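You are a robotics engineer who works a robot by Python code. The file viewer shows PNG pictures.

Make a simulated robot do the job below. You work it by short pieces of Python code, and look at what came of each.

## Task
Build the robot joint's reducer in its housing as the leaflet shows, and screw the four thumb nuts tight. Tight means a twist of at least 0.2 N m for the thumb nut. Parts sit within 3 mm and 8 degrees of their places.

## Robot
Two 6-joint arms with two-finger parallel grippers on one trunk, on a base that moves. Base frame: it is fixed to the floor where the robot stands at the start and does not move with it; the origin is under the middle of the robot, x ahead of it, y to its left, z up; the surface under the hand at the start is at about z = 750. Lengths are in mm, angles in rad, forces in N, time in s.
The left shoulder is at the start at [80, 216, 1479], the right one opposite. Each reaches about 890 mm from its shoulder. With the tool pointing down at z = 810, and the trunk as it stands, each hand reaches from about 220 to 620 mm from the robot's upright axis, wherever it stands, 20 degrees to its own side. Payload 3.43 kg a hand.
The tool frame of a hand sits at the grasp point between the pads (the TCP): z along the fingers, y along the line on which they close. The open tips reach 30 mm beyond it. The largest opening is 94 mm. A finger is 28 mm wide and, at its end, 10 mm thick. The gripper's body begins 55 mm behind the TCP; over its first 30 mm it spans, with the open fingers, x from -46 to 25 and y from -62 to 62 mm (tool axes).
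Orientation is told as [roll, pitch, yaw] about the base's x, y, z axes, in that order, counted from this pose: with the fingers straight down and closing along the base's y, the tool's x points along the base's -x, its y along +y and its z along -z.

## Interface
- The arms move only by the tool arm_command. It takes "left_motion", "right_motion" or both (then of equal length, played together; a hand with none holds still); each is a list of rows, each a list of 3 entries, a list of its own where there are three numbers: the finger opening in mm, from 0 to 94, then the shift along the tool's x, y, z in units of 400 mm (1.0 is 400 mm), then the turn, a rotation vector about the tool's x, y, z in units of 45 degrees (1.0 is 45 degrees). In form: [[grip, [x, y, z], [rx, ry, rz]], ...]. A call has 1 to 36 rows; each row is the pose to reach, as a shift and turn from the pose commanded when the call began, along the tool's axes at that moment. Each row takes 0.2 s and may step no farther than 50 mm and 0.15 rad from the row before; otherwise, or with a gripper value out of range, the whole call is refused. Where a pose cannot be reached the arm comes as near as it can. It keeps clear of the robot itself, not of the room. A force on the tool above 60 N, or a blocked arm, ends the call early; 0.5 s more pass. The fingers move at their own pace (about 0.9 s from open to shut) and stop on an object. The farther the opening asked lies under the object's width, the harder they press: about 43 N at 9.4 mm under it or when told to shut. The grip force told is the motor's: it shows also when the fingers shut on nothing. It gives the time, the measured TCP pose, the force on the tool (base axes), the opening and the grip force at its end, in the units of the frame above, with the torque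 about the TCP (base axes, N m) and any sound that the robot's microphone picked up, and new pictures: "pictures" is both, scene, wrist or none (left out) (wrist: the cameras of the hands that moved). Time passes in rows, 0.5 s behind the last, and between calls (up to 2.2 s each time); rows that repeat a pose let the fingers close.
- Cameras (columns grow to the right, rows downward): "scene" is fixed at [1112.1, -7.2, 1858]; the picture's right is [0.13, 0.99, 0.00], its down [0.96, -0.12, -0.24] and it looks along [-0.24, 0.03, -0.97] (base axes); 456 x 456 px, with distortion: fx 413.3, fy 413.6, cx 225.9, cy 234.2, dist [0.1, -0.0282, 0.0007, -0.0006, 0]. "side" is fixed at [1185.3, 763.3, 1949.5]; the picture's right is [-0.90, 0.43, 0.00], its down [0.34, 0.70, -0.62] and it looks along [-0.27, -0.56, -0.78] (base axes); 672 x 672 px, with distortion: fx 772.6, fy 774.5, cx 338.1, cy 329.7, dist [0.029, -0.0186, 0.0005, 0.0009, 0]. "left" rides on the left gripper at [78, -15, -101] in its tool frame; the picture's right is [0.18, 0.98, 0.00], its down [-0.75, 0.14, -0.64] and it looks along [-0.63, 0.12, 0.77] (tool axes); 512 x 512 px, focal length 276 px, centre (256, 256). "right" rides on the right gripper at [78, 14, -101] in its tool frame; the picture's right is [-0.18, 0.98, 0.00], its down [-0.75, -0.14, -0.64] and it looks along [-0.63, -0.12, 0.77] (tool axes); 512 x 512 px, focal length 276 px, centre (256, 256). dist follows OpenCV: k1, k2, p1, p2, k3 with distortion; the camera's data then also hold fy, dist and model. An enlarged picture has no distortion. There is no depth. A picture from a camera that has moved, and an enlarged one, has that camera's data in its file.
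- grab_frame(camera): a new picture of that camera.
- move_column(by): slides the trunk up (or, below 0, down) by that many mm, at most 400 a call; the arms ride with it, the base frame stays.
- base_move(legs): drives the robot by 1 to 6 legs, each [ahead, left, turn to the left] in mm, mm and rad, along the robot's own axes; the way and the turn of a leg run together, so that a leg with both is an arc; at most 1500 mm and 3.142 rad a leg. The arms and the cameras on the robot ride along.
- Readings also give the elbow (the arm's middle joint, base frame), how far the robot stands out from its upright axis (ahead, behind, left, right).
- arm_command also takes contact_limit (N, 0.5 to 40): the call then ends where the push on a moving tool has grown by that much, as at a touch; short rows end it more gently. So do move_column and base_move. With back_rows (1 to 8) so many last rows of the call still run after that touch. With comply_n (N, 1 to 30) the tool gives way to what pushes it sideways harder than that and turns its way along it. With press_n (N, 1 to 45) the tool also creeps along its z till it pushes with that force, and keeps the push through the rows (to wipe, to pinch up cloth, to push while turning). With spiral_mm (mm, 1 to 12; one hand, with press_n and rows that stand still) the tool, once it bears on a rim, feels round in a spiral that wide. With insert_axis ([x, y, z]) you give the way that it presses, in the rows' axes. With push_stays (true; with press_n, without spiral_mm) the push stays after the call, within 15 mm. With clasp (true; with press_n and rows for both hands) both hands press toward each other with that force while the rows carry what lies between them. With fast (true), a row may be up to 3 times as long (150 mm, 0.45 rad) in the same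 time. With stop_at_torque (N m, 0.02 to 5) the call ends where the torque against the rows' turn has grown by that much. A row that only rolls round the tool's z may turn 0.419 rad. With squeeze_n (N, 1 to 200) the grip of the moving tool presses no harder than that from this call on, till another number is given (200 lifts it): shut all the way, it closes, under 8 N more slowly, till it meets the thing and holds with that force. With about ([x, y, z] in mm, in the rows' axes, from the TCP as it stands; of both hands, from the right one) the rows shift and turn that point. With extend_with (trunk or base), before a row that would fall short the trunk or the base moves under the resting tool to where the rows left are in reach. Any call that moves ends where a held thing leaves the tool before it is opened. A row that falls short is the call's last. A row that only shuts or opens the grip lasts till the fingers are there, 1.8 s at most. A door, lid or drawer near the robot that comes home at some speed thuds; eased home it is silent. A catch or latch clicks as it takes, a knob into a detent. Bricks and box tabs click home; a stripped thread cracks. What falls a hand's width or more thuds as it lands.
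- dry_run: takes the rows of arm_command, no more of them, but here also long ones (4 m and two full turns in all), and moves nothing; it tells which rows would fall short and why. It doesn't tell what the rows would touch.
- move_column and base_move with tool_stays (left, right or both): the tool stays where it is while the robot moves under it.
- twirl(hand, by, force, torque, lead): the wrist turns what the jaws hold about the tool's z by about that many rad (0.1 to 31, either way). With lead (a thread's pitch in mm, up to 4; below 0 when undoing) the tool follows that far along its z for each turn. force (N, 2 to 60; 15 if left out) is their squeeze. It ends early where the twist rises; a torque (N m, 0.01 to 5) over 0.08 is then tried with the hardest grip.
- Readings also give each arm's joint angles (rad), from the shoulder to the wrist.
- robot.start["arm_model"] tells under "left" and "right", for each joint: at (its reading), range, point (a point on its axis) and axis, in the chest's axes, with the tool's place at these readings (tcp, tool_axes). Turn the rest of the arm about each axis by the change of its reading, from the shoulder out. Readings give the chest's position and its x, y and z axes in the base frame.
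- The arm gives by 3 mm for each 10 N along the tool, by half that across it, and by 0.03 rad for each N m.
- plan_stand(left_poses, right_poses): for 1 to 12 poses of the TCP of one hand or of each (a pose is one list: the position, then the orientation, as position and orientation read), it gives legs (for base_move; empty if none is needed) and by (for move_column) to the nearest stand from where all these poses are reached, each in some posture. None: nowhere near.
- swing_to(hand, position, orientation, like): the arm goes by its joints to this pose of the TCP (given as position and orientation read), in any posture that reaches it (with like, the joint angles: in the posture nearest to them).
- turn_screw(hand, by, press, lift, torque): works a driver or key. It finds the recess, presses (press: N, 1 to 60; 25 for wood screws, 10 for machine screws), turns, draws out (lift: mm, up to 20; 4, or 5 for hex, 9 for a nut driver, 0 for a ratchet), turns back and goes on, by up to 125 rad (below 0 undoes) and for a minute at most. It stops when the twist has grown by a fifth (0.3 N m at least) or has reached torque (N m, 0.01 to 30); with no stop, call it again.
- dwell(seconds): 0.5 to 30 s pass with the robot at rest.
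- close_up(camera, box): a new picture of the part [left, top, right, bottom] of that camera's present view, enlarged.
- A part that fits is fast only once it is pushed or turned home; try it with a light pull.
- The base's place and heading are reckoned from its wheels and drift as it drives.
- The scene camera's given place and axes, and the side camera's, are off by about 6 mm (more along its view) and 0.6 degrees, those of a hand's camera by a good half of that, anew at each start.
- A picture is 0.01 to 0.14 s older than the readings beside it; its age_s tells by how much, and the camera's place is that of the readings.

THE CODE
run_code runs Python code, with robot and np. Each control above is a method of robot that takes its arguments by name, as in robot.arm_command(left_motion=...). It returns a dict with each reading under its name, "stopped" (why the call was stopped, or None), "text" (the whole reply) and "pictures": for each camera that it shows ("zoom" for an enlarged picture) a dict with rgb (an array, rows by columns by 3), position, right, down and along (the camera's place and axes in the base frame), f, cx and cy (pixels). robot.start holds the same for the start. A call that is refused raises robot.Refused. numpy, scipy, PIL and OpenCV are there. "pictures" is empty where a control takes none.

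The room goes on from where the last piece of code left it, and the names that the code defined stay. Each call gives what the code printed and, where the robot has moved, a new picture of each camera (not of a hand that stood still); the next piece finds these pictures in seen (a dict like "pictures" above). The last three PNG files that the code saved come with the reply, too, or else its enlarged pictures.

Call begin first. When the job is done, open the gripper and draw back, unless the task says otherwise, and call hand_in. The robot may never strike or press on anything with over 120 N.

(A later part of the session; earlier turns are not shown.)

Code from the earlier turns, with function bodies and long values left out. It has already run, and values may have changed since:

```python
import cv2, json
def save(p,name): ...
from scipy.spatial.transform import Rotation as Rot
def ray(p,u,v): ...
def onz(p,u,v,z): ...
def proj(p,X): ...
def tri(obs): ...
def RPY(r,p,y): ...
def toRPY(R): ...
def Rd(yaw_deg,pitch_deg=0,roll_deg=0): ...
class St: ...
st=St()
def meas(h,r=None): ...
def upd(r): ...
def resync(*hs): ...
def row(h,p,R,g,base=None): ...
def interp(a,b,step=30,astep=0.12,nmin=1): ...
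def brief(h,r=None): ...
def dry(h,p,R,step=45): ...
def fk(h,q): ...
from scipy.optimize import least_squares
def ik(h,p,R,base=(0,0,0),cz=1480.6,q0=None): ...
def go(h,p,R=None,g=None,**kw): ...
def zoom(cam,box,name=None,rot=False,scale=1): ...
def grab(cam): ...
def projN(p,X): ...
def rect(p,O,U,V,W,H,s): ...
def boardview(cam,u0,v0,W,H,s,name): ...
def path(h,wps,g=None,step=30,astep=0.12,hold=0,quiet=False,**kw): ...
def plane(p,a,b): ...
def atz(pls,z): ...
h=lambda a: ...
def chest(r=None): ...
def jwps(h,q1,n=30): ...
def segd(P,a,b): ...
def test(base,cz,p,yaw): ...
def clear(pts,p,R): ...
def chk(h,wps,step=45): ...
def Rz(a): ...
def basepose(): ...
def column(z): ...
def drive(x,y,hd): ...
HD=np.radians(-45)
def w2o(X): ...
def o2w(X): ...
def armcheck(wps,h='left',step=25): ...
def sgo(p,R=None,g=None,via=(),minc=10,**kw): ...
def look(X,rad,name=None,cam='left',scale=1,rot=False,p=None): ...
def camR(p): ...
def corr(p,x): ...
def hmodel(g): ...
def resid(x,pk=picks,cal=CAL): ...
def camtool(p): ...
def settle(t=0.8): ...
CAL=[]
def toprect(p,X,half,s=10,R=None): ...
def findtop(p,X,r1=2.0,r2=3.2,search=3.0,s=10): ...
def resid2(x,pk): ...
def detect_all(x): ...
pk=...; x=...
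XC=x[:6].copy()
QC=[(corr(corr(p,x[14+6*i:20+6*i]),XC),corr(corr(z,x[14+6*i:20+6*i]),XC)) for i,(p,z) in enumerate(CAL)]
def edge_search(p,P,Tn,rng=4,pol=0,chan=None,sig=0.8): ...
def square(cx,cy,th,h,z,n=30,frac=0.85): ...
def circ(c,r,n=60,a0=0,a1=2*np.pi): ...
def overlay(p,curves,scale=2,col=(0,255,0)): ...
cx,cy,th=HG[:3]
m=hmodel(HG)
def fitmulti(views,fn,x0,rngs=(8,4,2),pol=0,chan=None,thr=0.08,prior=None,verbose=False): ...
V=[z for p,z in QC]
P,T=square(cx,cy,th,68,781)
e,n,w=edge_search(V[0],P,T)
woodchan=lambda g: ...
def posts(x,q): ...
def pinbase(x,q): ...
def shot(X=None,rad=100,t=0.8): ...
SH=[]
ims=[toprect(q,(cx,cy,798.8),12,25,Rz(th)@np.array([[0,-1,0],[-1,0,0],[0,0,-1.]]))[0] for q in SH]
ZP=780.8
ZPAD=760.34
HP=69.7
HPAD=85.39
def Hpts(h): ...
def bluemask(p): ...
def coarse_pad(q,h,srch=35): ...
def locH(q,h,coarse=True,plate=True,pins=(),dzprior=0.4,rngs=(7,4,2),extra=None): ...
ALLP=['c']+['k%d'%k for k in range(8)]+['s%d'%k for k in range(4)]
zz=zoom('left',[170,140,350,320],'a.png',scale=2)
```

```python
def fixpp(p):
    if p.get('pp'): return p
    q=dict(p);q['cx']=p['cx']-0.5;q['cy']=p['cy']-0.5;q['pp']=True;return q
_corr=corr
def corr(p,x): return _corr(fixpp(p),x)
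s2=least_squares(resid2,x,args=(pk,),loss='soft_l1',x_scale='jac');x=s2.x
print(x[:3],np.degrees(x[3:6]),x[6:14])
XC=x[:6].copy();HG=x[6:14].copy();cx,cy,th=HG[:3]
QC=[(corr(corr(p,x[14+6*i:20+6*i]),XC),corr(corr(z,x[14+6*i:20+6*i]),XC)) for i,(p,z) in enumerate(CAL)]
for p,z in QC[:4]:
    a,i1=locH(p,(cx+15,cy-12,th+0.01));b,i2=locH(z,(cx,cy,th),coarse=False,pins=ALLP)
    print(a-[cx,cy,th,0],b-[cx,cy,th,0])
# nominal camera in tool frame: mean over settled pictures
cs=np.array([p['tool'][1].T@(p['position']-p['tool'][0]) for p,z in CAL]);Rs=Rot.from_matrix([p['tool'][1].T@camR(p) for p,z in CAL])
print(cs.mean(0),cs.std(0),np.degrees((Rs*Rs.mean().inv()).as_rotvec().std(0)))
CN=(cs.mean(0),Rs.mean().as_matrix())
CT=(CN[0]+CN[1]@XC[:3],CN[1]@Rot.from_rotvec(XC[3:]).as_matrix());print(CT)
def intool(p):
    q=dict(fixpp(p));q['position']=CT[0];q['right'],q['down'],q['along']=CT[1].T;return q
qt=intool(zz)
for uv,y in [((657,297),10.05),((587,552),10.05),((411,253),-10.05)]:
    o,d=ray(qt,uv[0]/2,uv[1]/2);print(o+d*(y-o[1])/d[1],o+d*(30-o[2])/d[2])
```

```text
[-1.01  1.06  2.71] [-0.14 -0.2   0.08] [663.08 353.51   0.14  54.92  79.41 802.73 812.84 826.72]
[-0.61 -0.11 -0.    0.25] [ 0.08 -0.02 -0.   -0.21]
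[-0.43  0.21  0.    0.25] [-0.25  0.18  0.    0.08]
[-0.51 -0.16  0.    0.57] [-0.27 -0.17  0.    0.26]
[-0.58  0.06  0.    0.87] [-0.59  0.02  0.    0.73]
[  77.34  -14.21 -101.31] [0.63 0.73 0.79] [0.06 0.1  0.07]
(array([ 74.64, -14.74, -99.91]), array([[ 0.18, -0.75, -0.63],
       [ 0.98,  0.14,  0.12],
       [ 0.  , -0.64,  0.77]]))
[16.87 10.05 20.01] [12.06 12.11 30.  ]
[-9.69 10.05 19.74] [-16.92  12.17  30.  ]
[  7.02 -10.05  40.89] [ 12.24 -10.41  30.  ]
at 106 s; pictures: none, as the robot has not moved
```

```python
def servo(p,R=None,tol=0.35,n=3,g=None,t=0.6):
    """bring the measured pose to p,R by correcting the command"""
    p=np.array(p,float);R=st.cmd['left'][1] if R is None else R
    for i in range(n):
        settle(t);pm,Rm=meas('left');e=p-pm;dr=R@Rm.T
        if np.linalg.norm(e)<tol and np.linalg.norm(Rot.from_matrix(dr).as_rotvec())<0.005: return e
        pc,Rc=st.cmd['left'];path('left',[(pc+e,dr@Rc)],g,quiet=True,hold=1)
    settle(t);return p-meas('left')[0]
def rel(d,g=None,quiet=True,**kw): return path('left',[(st.cmd['left'][0]+np.array(d,float),None)],g,quiet=quiet,**kw)
st.T=np.array([663.1-667.5,353.5-360,0.])
a=th+np.radians(90);Pt=np.array([cx+30*np.cos(a),cy+30*np.sin(a),0])
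yawd=np.degrees(th)
column(1455)
sgo(Pt+[0,0,860],Rd(yawd),g=0,hold=5)
print(servo(Pt+[0,0,850],Rd(yawd)))
sgo(Pt+[0,0,822]+(st.cmd['left'][0]-meas('left')[0]))
settle();print(brief('left'))
r=rel([0,0,-20],step=1.0,contact_limit=3)
print(r['text'])
settle();print(brief('left'))
```

```text
left t=109 p=[655.5 384.4 864.5] rpy=[-0.11  0.23  8.02] F=[-0.3  0.   0.4] T=[0.   0.01 0.01] w=0.0 g=32.8 stop=None err=5.8
left t=110 p=[659.1 383.  848.8] rpy=[-0.11 -0.23  8.02] F=[-0.3 -0.2  0.3] T=[-0.05 -0.02  0.  ] w=0.0 g=32.8 stop=None err=4.7
left t=112 p=[658.2 384.1 851.9] rpy=[-0.11 -0.11  8.02] F=[ 0.3 -0.4 -0.3] T=[-0.05 -0.03  0.02] w=0.0 g=32.5 stop=None err=6.6
left t=113 p=[660.4 383.5 847.6] rpy=[0.17 0.23 7.96] F=[-0.8  0.  -0.3] T=[0.04 0.02 0.02] w=0.0 g=32.6 stop=None err=4.2
[-1.58 -0.28  2.3 ]
left t=114 p=[659.  382.6 822.2] rpy=[0.17 0.11 7.96] F=[-0.5  0.1 -0.1] T=[0.01 0.01 0.02] w=0.0 g=32.4 stop=None err=4.0
left t=115 p=[658.7 382.7 822.3] rpy=[0.17 0.11 7.96] F=[ 0.2 -0.7  0.9] T=[-0.01 -0.01  0.  ] w=0.0 g=32.6 stop=None
left t=118 p=[658.1 382.6 809.8] rpy=[0.17 0.11 7.96] F=[0.1 0.9 0.7] T=[-0.01  0.01  0.03] w=0.0 g=31.9 stop=stopped in row 14 (left hand): the force on the tool changed by as much as was asked; the commanded pose now lies on the row's line, as far along as the tool got err=0.0
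time: 118.5
left_position: [658.1, 382.6, 809.8]
left_orientation: [0.003, 0.002, 0.139]
left_contact_force: [0.1, 0.9, 0.7]
left_wrist_torque: [-0.01, 0.01, 0.03]
left_width: 0.0
left_grasp_force: 31.9
left_joint angles: [0.428, 0.476, 0.0, 0.777, -0.003, -1.258, 0.497]
left_elbow: [390.5, 481.8, 1148.3]
right_position: [85.3, 58.9, 1523.5]
right_orientation: [-3.14, 0.026, 2.355]
right_contact_force: [-0.1, -0.1, 0.4]
right_wrist_torque: [-0.03, 0.02, 0.05]
right_width: 93.9
right_grasp_force: 0.1
right_joint angles: [0.0, 0.024, 0.0, 2.449, -0.003, 0.696, 0.0]
right_elbow: [-71.7, 211.2, 1093.2]
left joints allow a turn about the tool's z of: [3.491, -2.443]
trunk travel left (down, up): [-786.0, 54.0]
robot x, y, heading: [-9.6, 455.0, -0.779]
stands out: [579.0, 396.0, 469.0, 382.0]
chest position: [-7.1, 455.1, 1454.2]
chest axes: [[0.7088, -0.7055, -0.0001], [0.7055, 0.7088, 0.0001], [0.0, -0.0001, 1.0]]
stopped in row 14 (left hand): the force on the tool changed by as much as was asked; the commanded pose now lies on the row's line, as far along as the tool got
left t=119 p=[658.7 380.5 810.1] rpy=[0.17 0.11 7.96] F=[-0.1  1.2  1.1] T=[ 0.    0.   -0.03] w=0.0 g=32.7 stop=None
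at 119 s; pictures: scene, right, left, side
```

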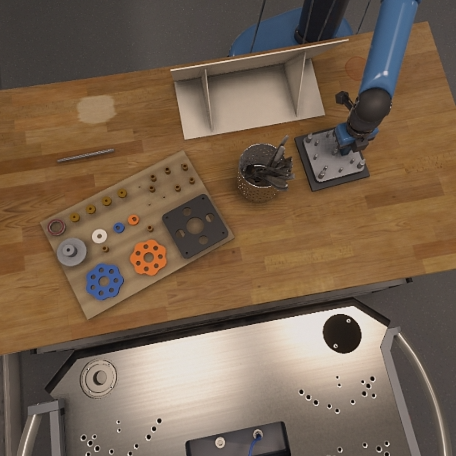

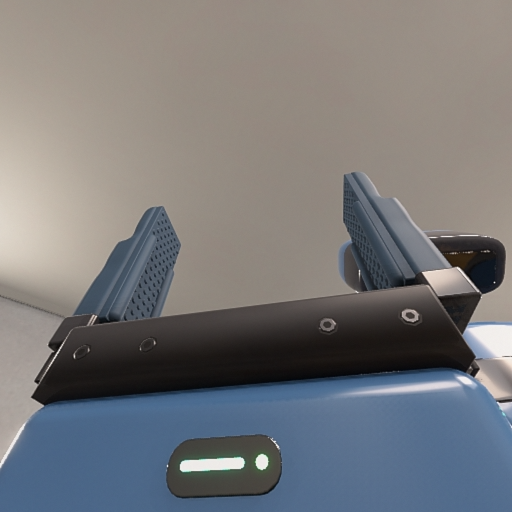

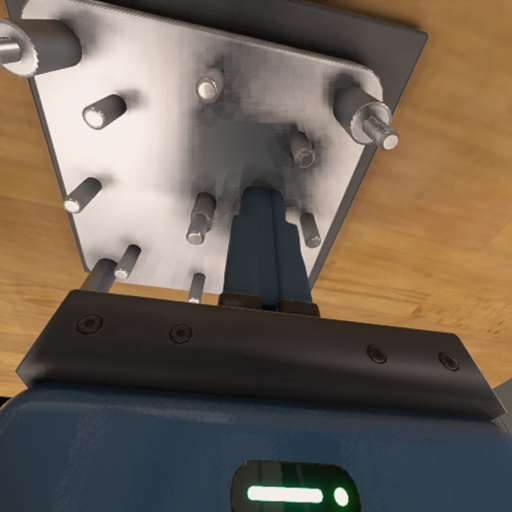

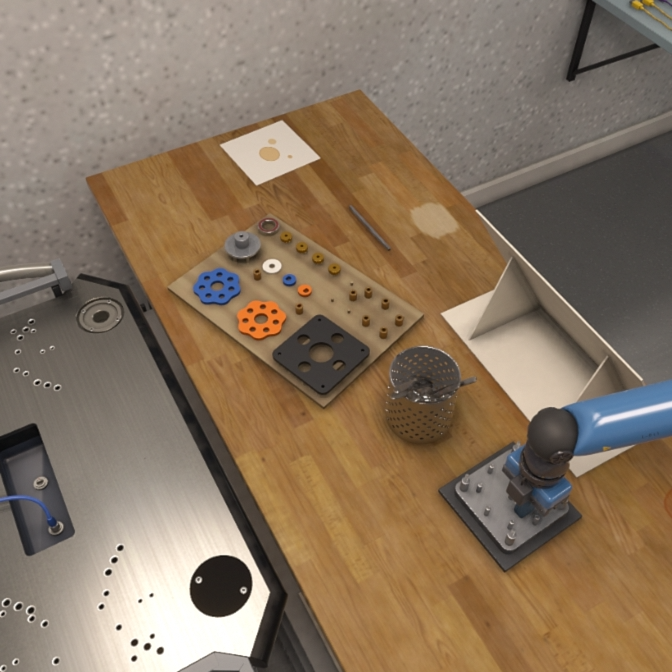

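```python
q=shot(t=0);hh,inf=locH(q,st.H,coarse=False,pins=ALLP,dzprior=2);print(hh,inf)
zt=zoom('left',[215,150,305,240],'a.png',scale=1.5);zt=corr(zt,XC);q_touch=(q,hh,zt)
def campose(q): return np.array(q['position']),camR(q)
def tool_from_cam(q):
    c,C=campose(q);R=C@CT[1].T;return c-R@CT[0],R
def toolH(q,hh):
    """tool position relative to housing centre (odom axes), z absolute with plate at ZP"""
    t,R=tool_from_cam(q);return t-[hh[0],hh[1],hh[3]],R
print(toolH(q,hh)[0])
rel([0,0,40],step=10)
log=[]
def probe(d):
    rel(d,hold=1);q=shot((cx,cy,790),95,t=0.8);hh,inf=locH(q,st.H,coarse=False,pins=ALLP,dzprior=2);t,R=toolH(q,hh)
    log.append((st.cmd['left'][0].copy(),t+[cx,cy,0],meas('left')[0],tool_from_cam(q)[0]))
    print(np.array(d),'true-cmd',log[-1][1]-log[-1][0],'read-true',log[-1][2]-log[-1][1],'cam-true',log[-1][3]-log[-1][1],np.degrees(toRPY(R)),inf['pins'],inf['rms'])
for d in [(0,0,0),(0,0,0),(1,0,0),(1,0,0),(1,0,0),(-1,0,0),(-1,0,0),(-1,0,0),(0,1,0),(0,1,0),(0,1,0),(0,-1,0),(0,-1,0),(0,-1,0),(0,0,-2),(0,0,-2),(0,0,-5),(0,0,2),(0,0,7)]: probe(d)
```

```text
[660.97 354.01   0.14   0.12] {'inl': 172, 'n': 237, 'rms': 0.21, 'pins': 3}
[ -3.01  27.94 809.07]
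[0 0 0] true-cmd [ 0.41 -0.6  -0.25] read-true [-0.31  0.5   0.45] cam-true [-0.38 -0.78 -0.42] [0.08 0.06 8.12] 7 0.27
[0 0 0] true-cmd [ 0.41 -0.58 -0.23] read-true [-0.31  0.48  0.43] cam-true [-0.39 -0.81 -0.54] [0.08 0.06 8.11] 7 0.27
[1 0 0] true-cmd [ 1.33 -1.17  0.39] read-true [-1.13  0.87  0.11] cam-true [-0.01 -0.3   0.2 ] [0.19 0.12 8.07] 7 0.24
[1 0 0] true-cmd [ 2.3  -1.53 -0.04] read-true [-1.1  -0.37  1.14] cam-true [-1.02 -0.1  -0.07] [0.31 0.06 8.07] 8 0.28
[1 0 0] true-cmd [ 0.7  -0.54 -0.29] read-true [-0.3   0.54  0.49] cam-true [0.22 0.41 0.89] [0.21 0.04 8.14] 8 0.23
[-1  0  0] true-cmd [ 1.67 -0.53 -0.33] read-true [-0.27  0.63  0.53] cam-true [0.24 0.41 0.81] [0.21 0.04 8.14] 8 0.24
[-1  0  0] true-cmd [ 1.7   0.47 -0.71] read-true [ 0.2   0.13 -0.29] cam-true [-0.34  0.7   0.83] [0.27 0.1  8.  ] 8 0.25
[-1  0  0] true-cmd [ 0.77 -0.36 -0.37] read-true [-0.37  0.06  0.57] cam-true [-1.04 -0.86  0.57] [0.2  0.11 8.08] 8 0.27
[0 1 0] true-cmd [1.12 0.07 0.01] read-true [-0.32 -0.47 -0.31] cam-true [0.08 0.21 0.11] [0.16 0.08 8.07] 9 0.25
[0 1 0] true-cmd [ 1.31 -0.   -0.32] read-true [-0.11  0.7   0.52] cam-true [0.15 0.94 0.81] [0.13 0.03 8.14] 8 0.2
[0 1 0] true-cmd [ 1.86 -0.17 -1.18] read-true [-1.16 -0.13  1.18] cam-true [-0.49 -0.1  -0.65] [0.21 0.13 8.11] 7 0.26
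[ 0 -1  0] true-cmd [ 0.92 -0.9  -0.41] read-true [-0.22 -0.4   1.31] cam-true [-1.22 -0.86 -1.1 ] [0.24 0.12 8.08] 8 0.26
[ 0 -1  0] true-cmd [ 1.99 -0.88 -0.88] read-true [-1.09  0.28  1.08] cam-true [-1.15  0.31 -1.29] [0.22 0.09 8.1 ] 7 0.27
[ 0 -1  0] true-cmd [ 2.07 -0.13 -1.15] read-true [-0.57  0.13  0.65] cam-true [0.11 0.08 0.46] [0.16 0.09 8.04] 8 0.25
[ 0  0 -2] true-cmd [ 1.04 -1.09 -0.5 ] read-true [-0.84 -0.21  1.4 ] cam-true [-0.08 -0.04 -0.78] [0.14 0.08 8.16] 8 0.22
[ 0  0 -2] true-cmd [ 0.95 -1.17 -1.25] read-true [-0.95 -0.13  0.35] cam-true [ 0.23  0.94 -0.52] [0.18 0.08 8.1 ] 8 0.23
[ 0  0 -5] true-cmd [ 1.   -0.37 -1.16] read-true [-0.2   0.57  0.56] cam-true [-0.09  0.26  0.1 ] [0.19 0.07 8.03] 8 0.22
[0 0 2] true-cmd [ 0.09 -0.5  -0.34] read-true [-0.79  0.7   0.54] cam-true [-1.1  -0.67 -0.98] [0.32 0.14 8.2 ] 8 0.25
[0 0 7] true-cmd [ 1.04  0.23 -0.34] read-true [-0.44  1.27 -0.76] cam-true [-0.28  0.48  0.52] [0.24 0.13 8.14] 8 0.28
at 146 s; pictures: scene, left, side, a.png
```

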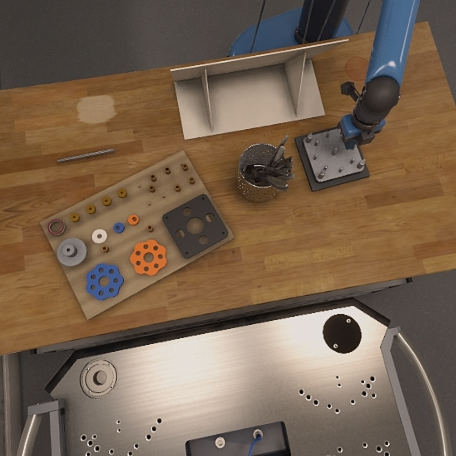

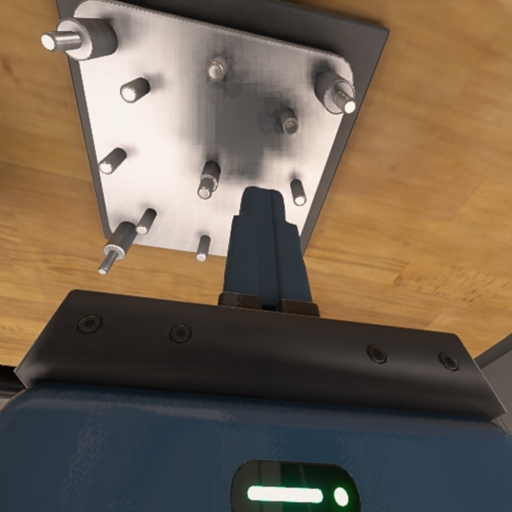

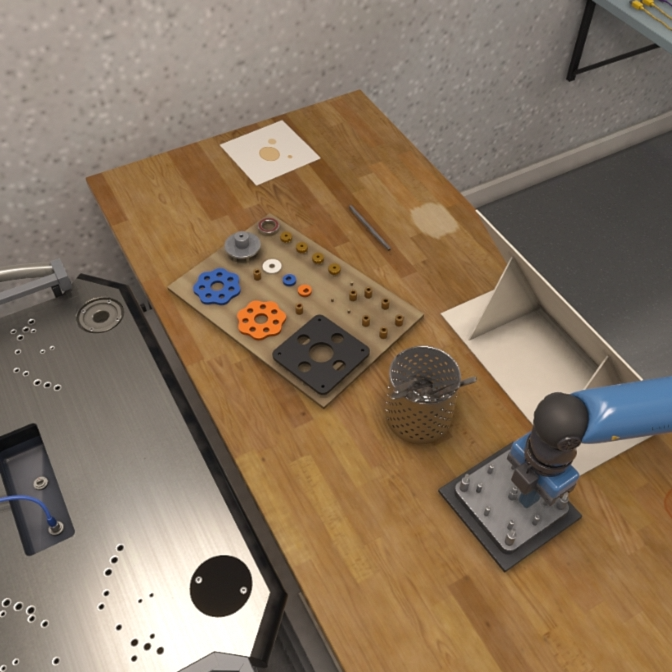

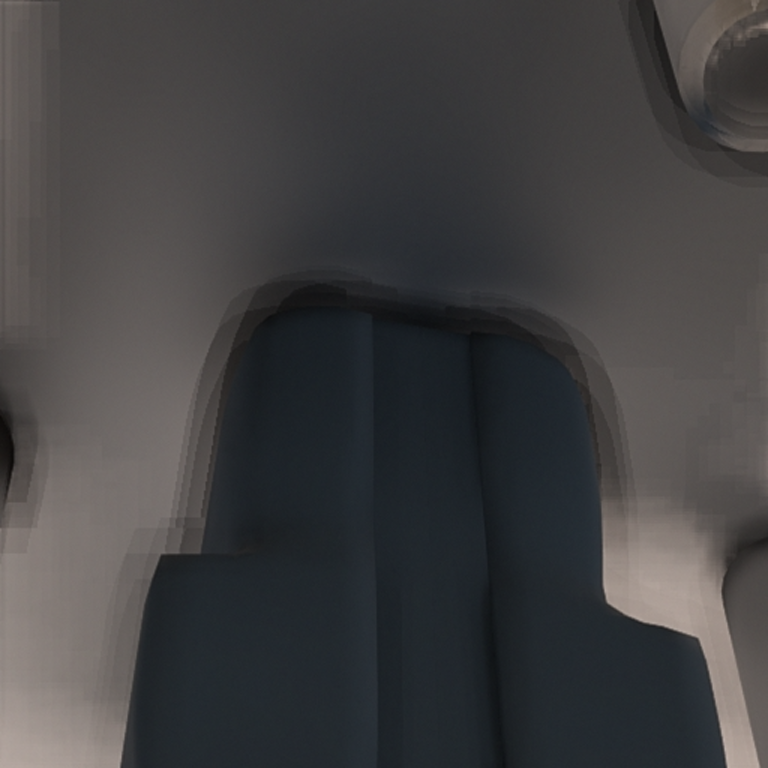

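```python
HW=np.array([667.5,360.0,th])
def setT(h,hw):
    a=h[2]-hw[2];t=np.array(h[:2])-Rz(a)[:2,:2]@hw[:2];st.T=np.array([t[0],t[1],a])
def shoulder():
    c,C=chest();return c+C@[80,216,0]
def transit(yaw=None):
    R=st.cmd['left'][1] if yaw is None else Rd(yaw)
    p=st.cmd['left'][0]
    if p[2]<880: sgo([p[0],p[1],885],None,quiet=True,step=25)
    c0=chest()[0][2]
    sh=shoulder();tp=np.array([sh[0]+470,sh[1],1062-(1505-c0)])
    if tp[2]<890:
        column(c0+890-tp[2]);tp[2]=890
    p=st.cmd['left'][0]
    sgo(tp,R,quiet=True,via=[([p[0],p[1],max(p[2],min(tp[2],930))],None)],step=35)
    column(1505)
def goto_stand(x,y):
    assert st.cmd['left'][0][2]>1045 and chest()[0][2]>1490
    p=w2o([x,y,0]);return drive(p[0],p[1],HD+st.T[2])
rel([0,0,0],g=94,hold=5)
transit(-30);print(brief('left'))
r=goto_stand(120,-390)
```

```text
left t=153 p=[ 671.5  549.9 1061.7] rpy=[  0.34   0.06 -29.91] F=[-0.5  0.4  0.2] T=[-0.03 -0.01  0.01] w=94.2 g=0.1 stop=None
base [ 120.4 -356.2] -42.97 None t 158.9
at 159 s; pictures: scene, right, left, side
```

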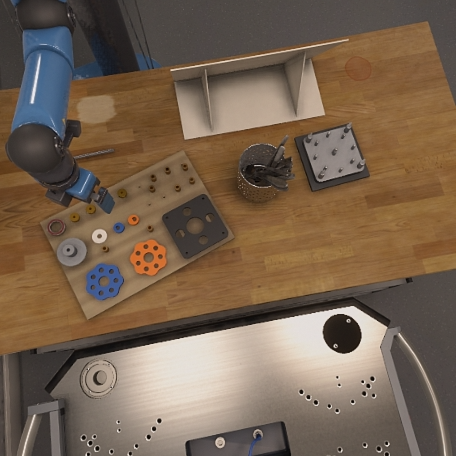

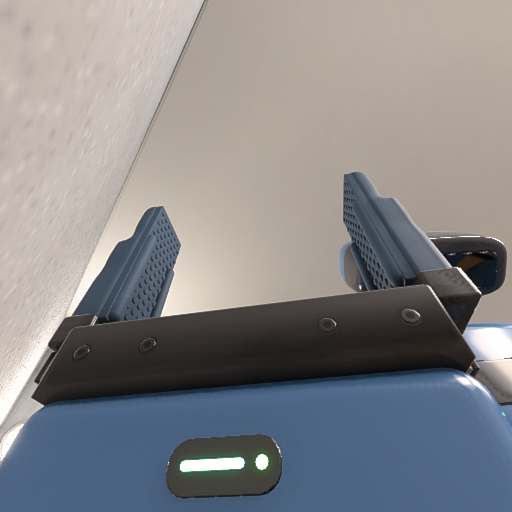

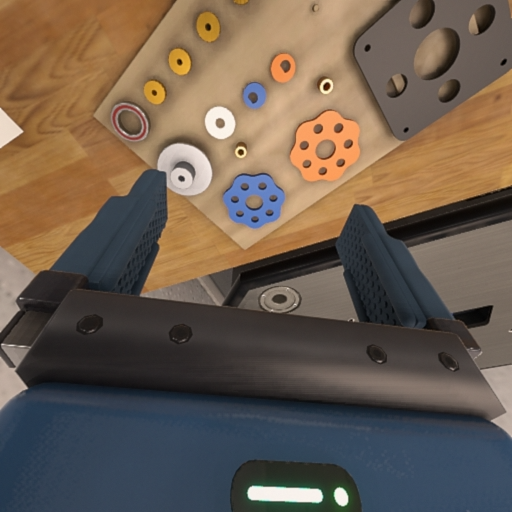

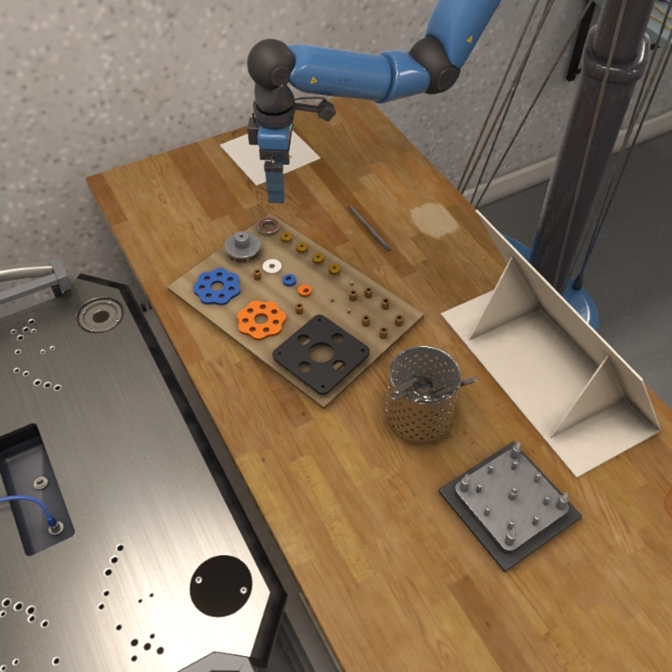

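```python
q=shot(t=0.5)
print(onz(q,254,200,770),onz(q,94,116,760),onz(q,246,249,760))
TV=[q]
column(1360)
for (x_,y_,z_,yaw) in [(700,-130,930,-30),(790,-300,920,-60),(800,-130,930,20),(830,-240,920,-20)]:
    try: sgo((x_,y_,z_),Rd(yaw),quiet=True,astep=0.14)
    except RuntimeError as e: print(e);continue
    q=shot();TV.append(q)
print(len(TV))
save(np.vstack([np.hstack([q['rgb'] for q in TV[1:3]]),np.hstack([q['rgb'] for q in TV[3:5]])]),'a.png')
```

```text
[ 926.93 -289.61  770.  ] [ 748.16 -454.71  760.  ] [1024.25 -337.04  760.  ]
unsafe: ikerr 14.5 clear [125  87  92 162 152 103 139 193] elbow 198 q4 1.65
4
Traceback (most recent call last):
  File "code43", line 11, in <module>
    save(np.vstack([np.hstack([q['rgb'] for q in TV[1:3]]),np.hstack([q['rgb'] for q in TV[3:5]])]),'a.png')
         ~~~~~~~~~^^^^^^^^^^^^^^^^^^^^^^^^^^^^^^^^^^^^^^^^^^^^^^^^^^^^^^^^^^^^^^^^^^^^^^^^^^^^^^^^^
ValueError: all the input array dimensions except for the concatenation axis must match exactly, but along dimension 1, the array at index 0 has size 1024 and the array at index 1 has size 512
at 170 s; pictures: scene, right, left, side
```

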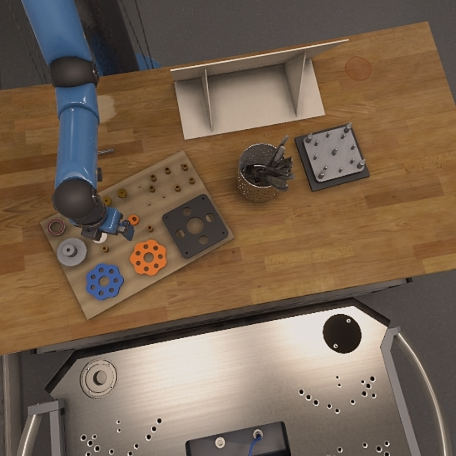

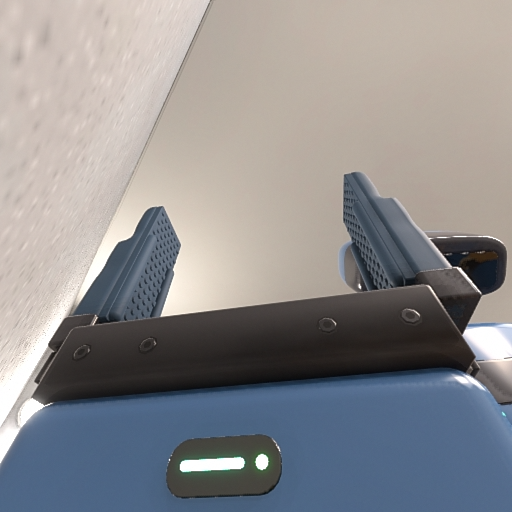

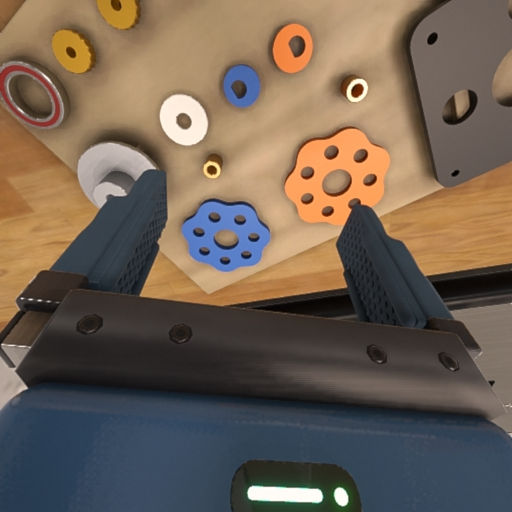

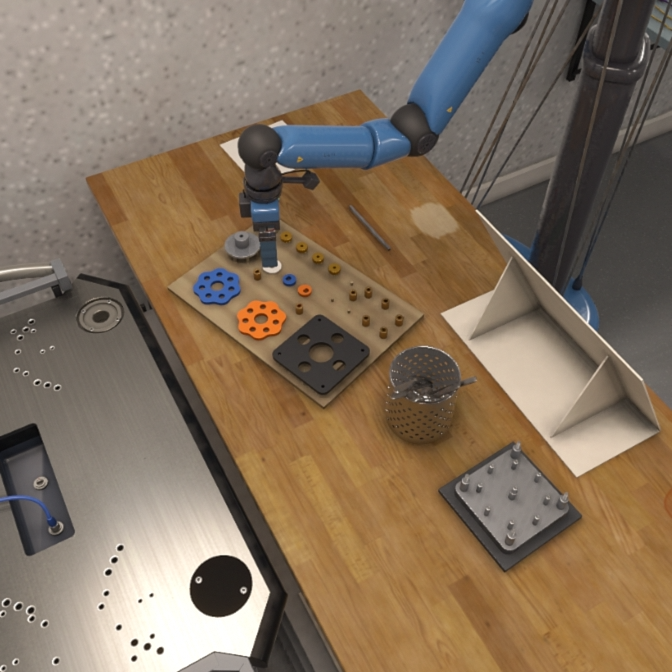

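```python
def mosaic(ims,n=2):
    ims=[i['rgb'] if isinstance(i,dict) else i for i in ims]
    while len(ims)%n: ims.append(np.zeros_like(ims[0]))
    return np.vstack([np.hstack(ims[i:i+n]) for i in range(0,len(ims),n)])
sgo((700,-130,890),Rd(-30),quiet=True);q=shot();TV.append(q)
save(mosaic(TV[1:5]),'a.png')
sgo((730,-230,850),Rd(-20,-30),quiet=True);q=shot();TV.append(q)
save(np.ascontiguousarray(q['rgb'][::-1,::-1]),'b.png')
```

```text
at 174 s; pictures: scene, left, side, a.png, b.png
```

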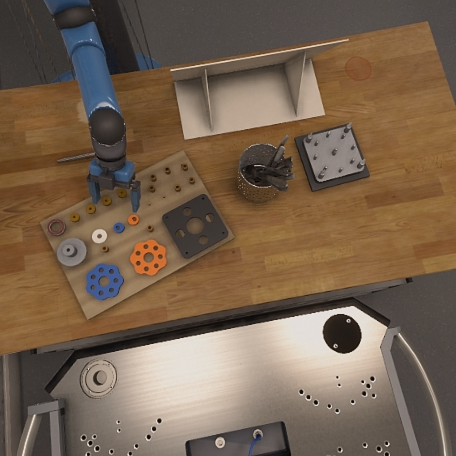

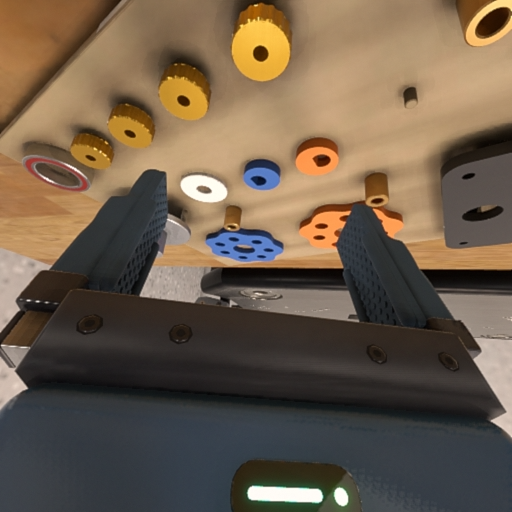

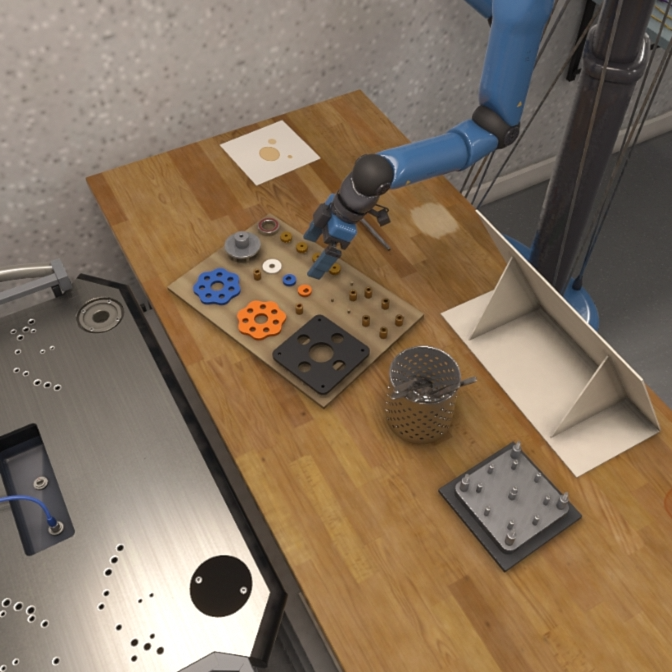

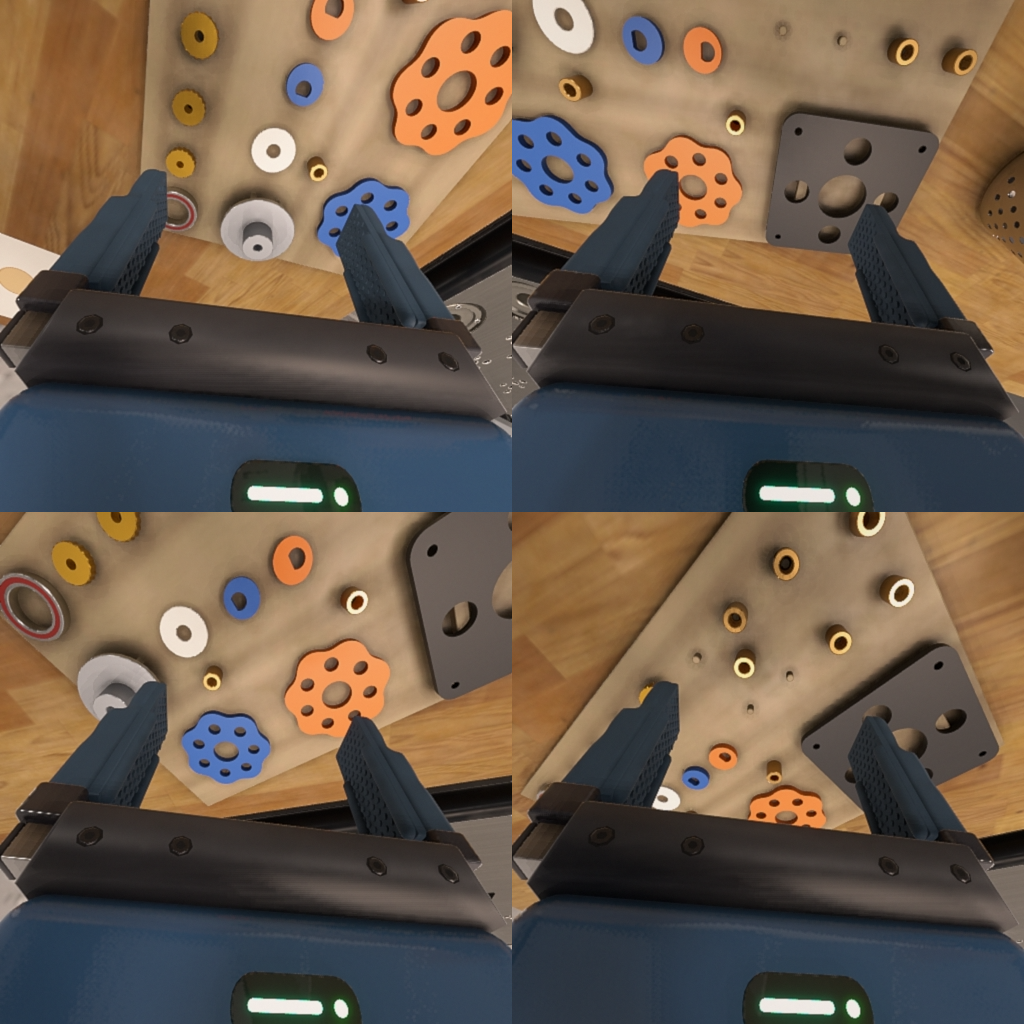

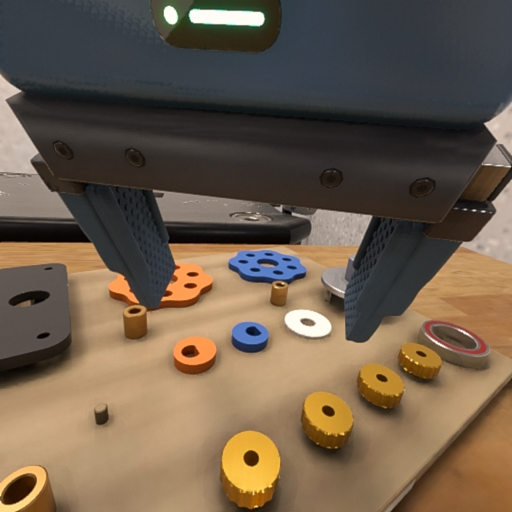

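```python
ZS=[corr(zoom('left',b,n,rot=True,scale=2),XC) for b,n in [([140,130,300,290],'a.png'),([280,120,440,280],'b.png'),([372,120,512,260],'c.png')]]
```

```text
at 174 s; pictures: a.png, b.png, c.png
```

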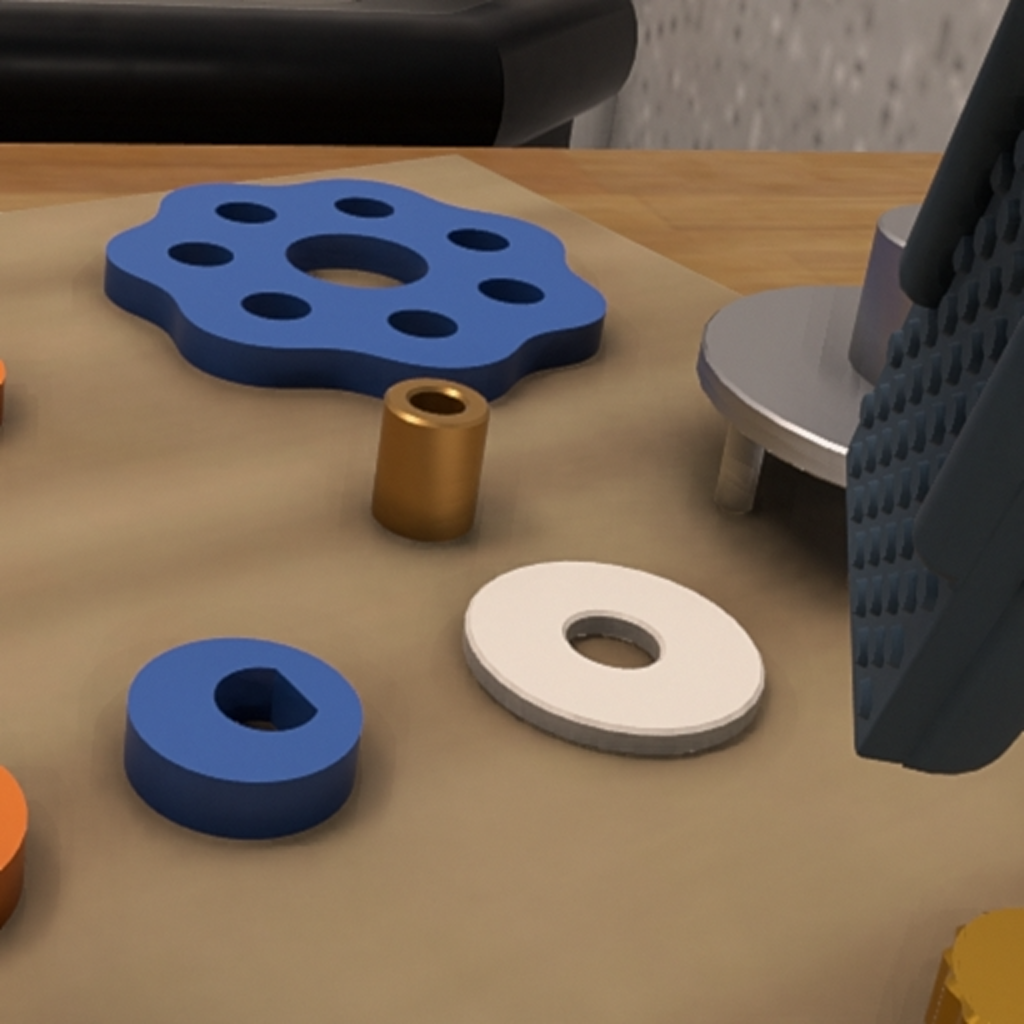

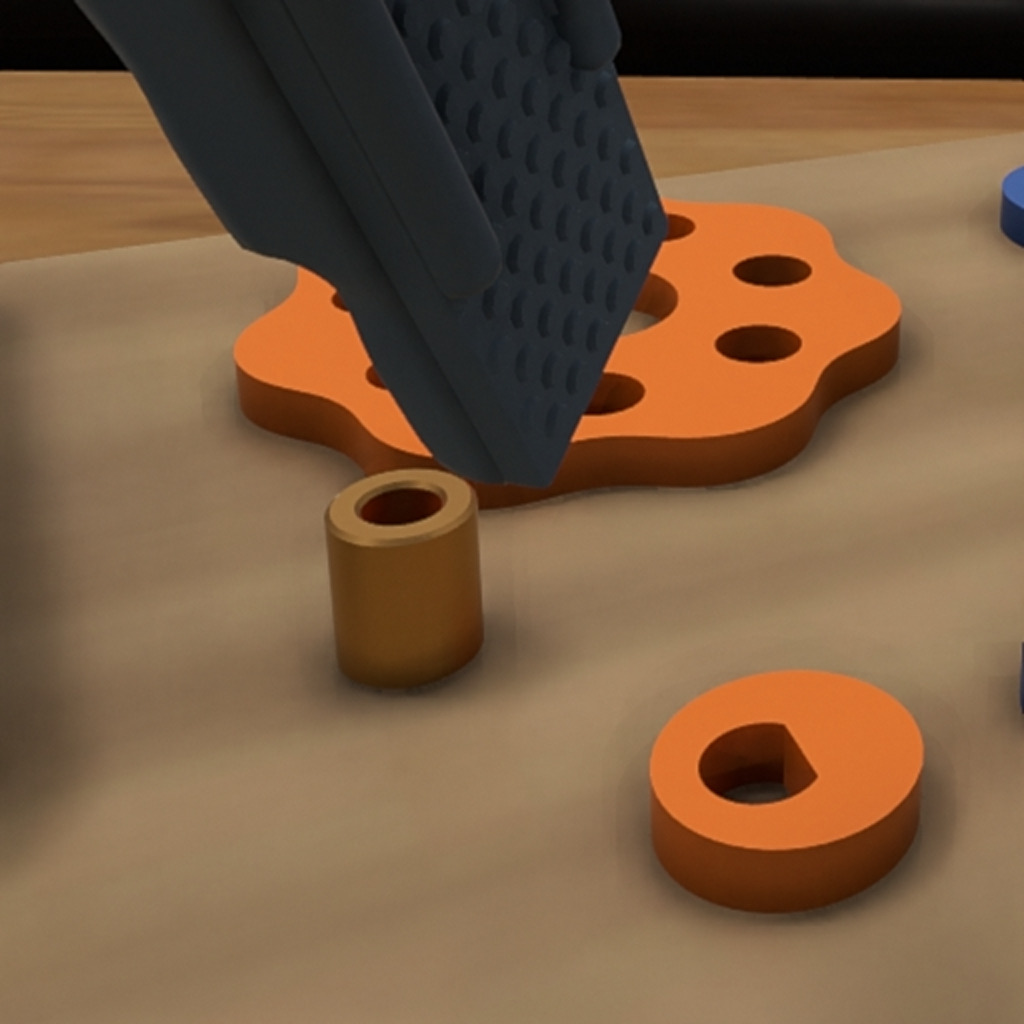

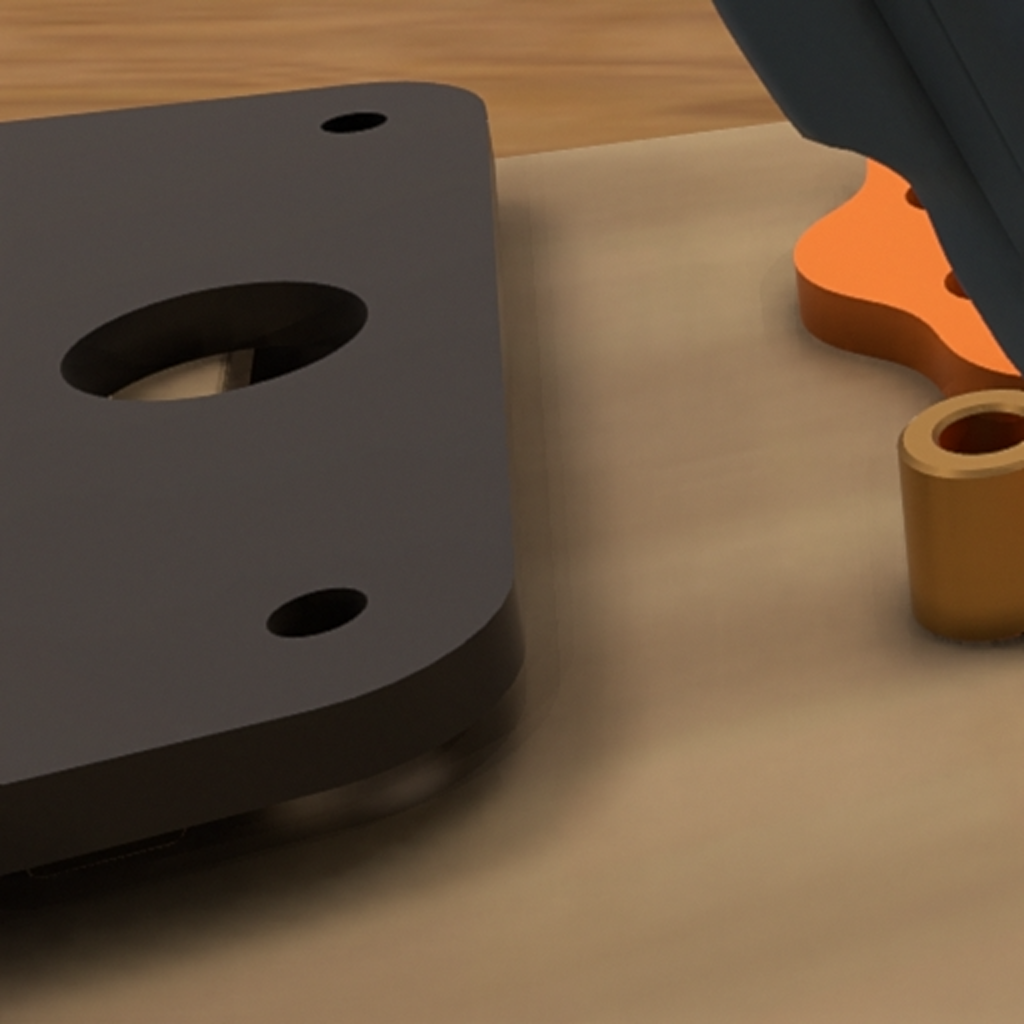

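```python
def fingermask(q):
    m=np.zeros((512,512),np.uint8)
    cv2.fillPoly(m,[np.array([(0,300),(40,262),(100,195),(140,162),(175,165),(175,240),(150,290),(345,305),(328,240),(350,198),(380,200),(415,238),(465,315),(512,330),(512,512),(0,512)])],1);return m
def topmap(views,x0,x1,y0,y1,z,s=2):
    xs=np.arange(x1,x0,-1/s);ys=np.arange(y1,y0,-1/s);X,Y=np.meshgrid(xs,ys,indexing='ij');P=np.stack([X,Y,np.full_like(X,z)],-1)
    out=np.zeros(X.shape+(3,),np.uint8);best=np.full(X.shape,-1.)
    for q in views:
        m=projN(q,P).astype(np.float32);im=cv2.remap(q['rgb'],m[...,0],m[...,1],cv2.INTER_CUBIC)
        ok=cv2.remap(1-fingermask(q),m[...,0],m[...,1],cv2.INTER_NEAREST)>0
        d=P-q['position'];r=np.linalg.norm(d,axis=-1);w=np.where(ok&(d@q['along']>0),(-d[...,2]/r)**3/r**0.5,-2);k=w>best;out[k]=im[k];best[k]=w[k]
    out=np.ascontiguousarray(out)
    for x in range(int(np.ceil(x0/50))*50,x1,50):
        for y in range(int(np.ceil(y0/50))*50,y1,50):
            c=(int((y1-y)*s),int((x1-x)*s));cv2.drawMarker(out,c,(0,255,0),cv2.MARKER_CROSS,6,1)
            if x%100==0 and y%100==0: cv2.putText(out,f'{x},{y}',(c[0]+3,c[1]-3),0,0.35,(0,255,0),1)
    return out
save(topmap(TV[:5],570,1050,-480,90,768),'a.png')
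```

```text
at 174 s; pictures: a.png
```

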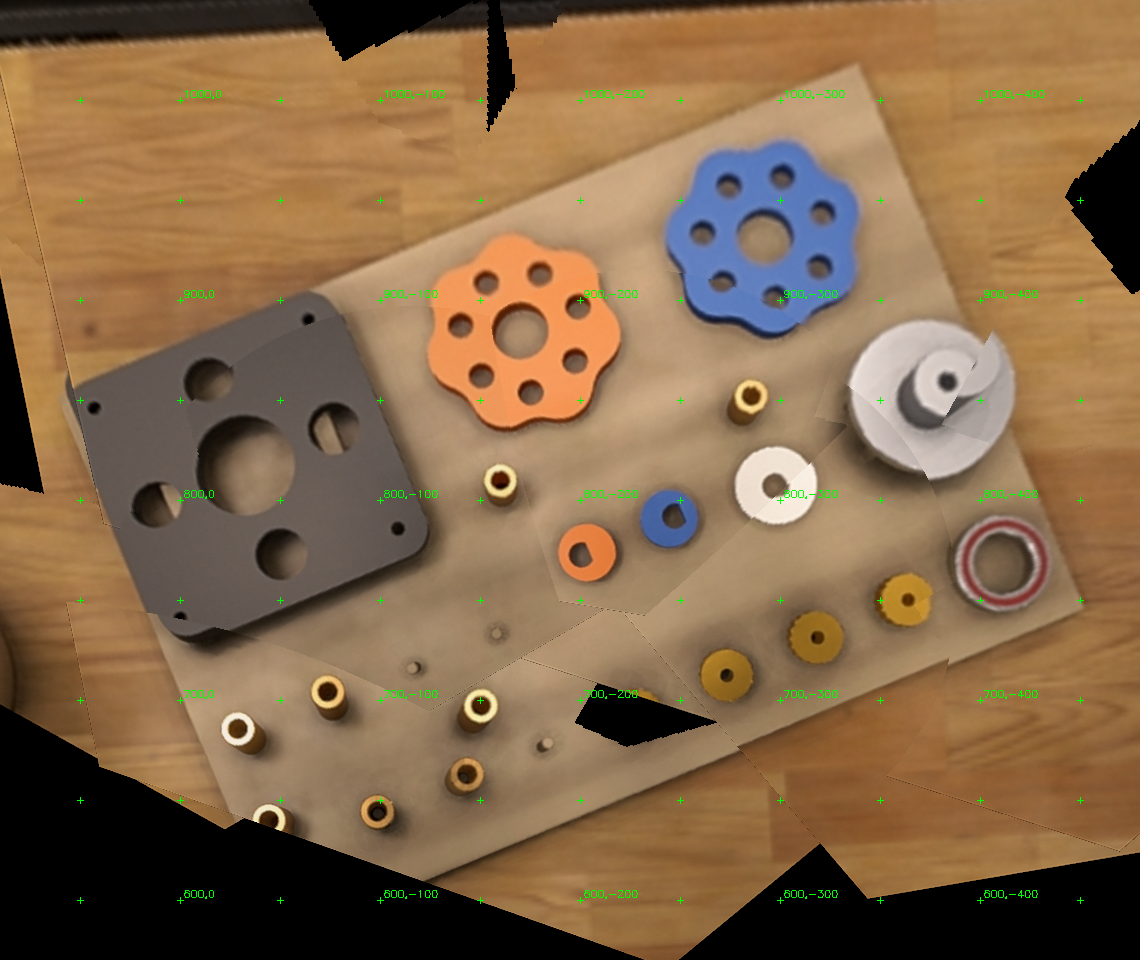

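```python
PT=dict(dO=(885,-171,768,55),dB=(931,-292,768,55),camO=(774,-203,768,20),camB=(791,-244,768,20),wash=(807,-298,763,26),hub=(850,-376,785,50),brg=(768,-411,770,30),cov=(817,-33,778,95),nut0=(750,-363,770,18),nut1=(731,-318,770,18),s7=(850,-283,778,16),s8=(808,-160,778,16))
ZV={k:[] for k in PT}
def visible(q,X,rad):
    c=projN(q,circ(X,rad*0.85,16)[0]);fm=fingermask(q)
    return c.min()>2 and c.max()<509 and not fm[c[:,1].astype(int),c[:,0].astype(int)].any()
def survey(pos,R):
    try: sgo(pos,R,quiet=True,astep=0.14)
    except RuntimeError as e: print(pos,e);return
    q=shot();TV.append(q);got=[]
    for k,v in PT.items():
        if visible(q,v[:3],v[3]): z=corr(look(v[:3],v[3],p=q),XC);ZV[k].append(z);got.append(k)
    print(pos,got)
survey((790,-270,880),Rd(-20))
survey((850,-200,900),Rd(10))
survey((890,-290,900),Rd(-30))
survey((820,-380,900),Rd(-50))
survey((830,-300,910),Rd(-130))
survey((850,-170,910),Rd(-120))
survey((830,-70,940),Rd(20))
print({k:len(v) for k,v in ZV.items()})
save(mosaic([ZV['dO'][0],ZV['dB'][0],ZV['hub'][0],ZV['brg'][0]]),'a.png')
```

```text
(790, -270, 880) ['camO', 'camB', 'wash', 'brg', 'nut0', 'nut1', 's7', 's8']
left t=178 p=[ 850.6 -196.3  898.2] rpy=[-0.11  0.   10.26] F=[-0.9  0.1  0.4] T=[-0.01  0.03 -0.01] w=94.2 g=0.0 stop=None err=4.2
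(850, -200, 900) ['dO', 's7', 's8']
(890, -290, 900) ['dB', 's7']
(820, -380, 900) ['wash', 'hub', 'brg', 'nut0', 's7']
(830, -300, 910) ['camO', 'camB', 'wash', 'brg', 'nut0', 's7']
(850, -170, 910) ['dO', 'camO', 'camB', 'wash', 's7', 's8']
(830, -70, 940) ['cov', 's8']
{'dO': 2, 'dB': 1, 'camO': 3, 'camB': 3, 'wash': 4, 'hub': 1, 'brg': 3, 'cov': 1, 'nut0': 3, 'nut1': 1, 's7': 6, 's8': 4}
at 194 s; pictures: scene, left, side, a.png
```

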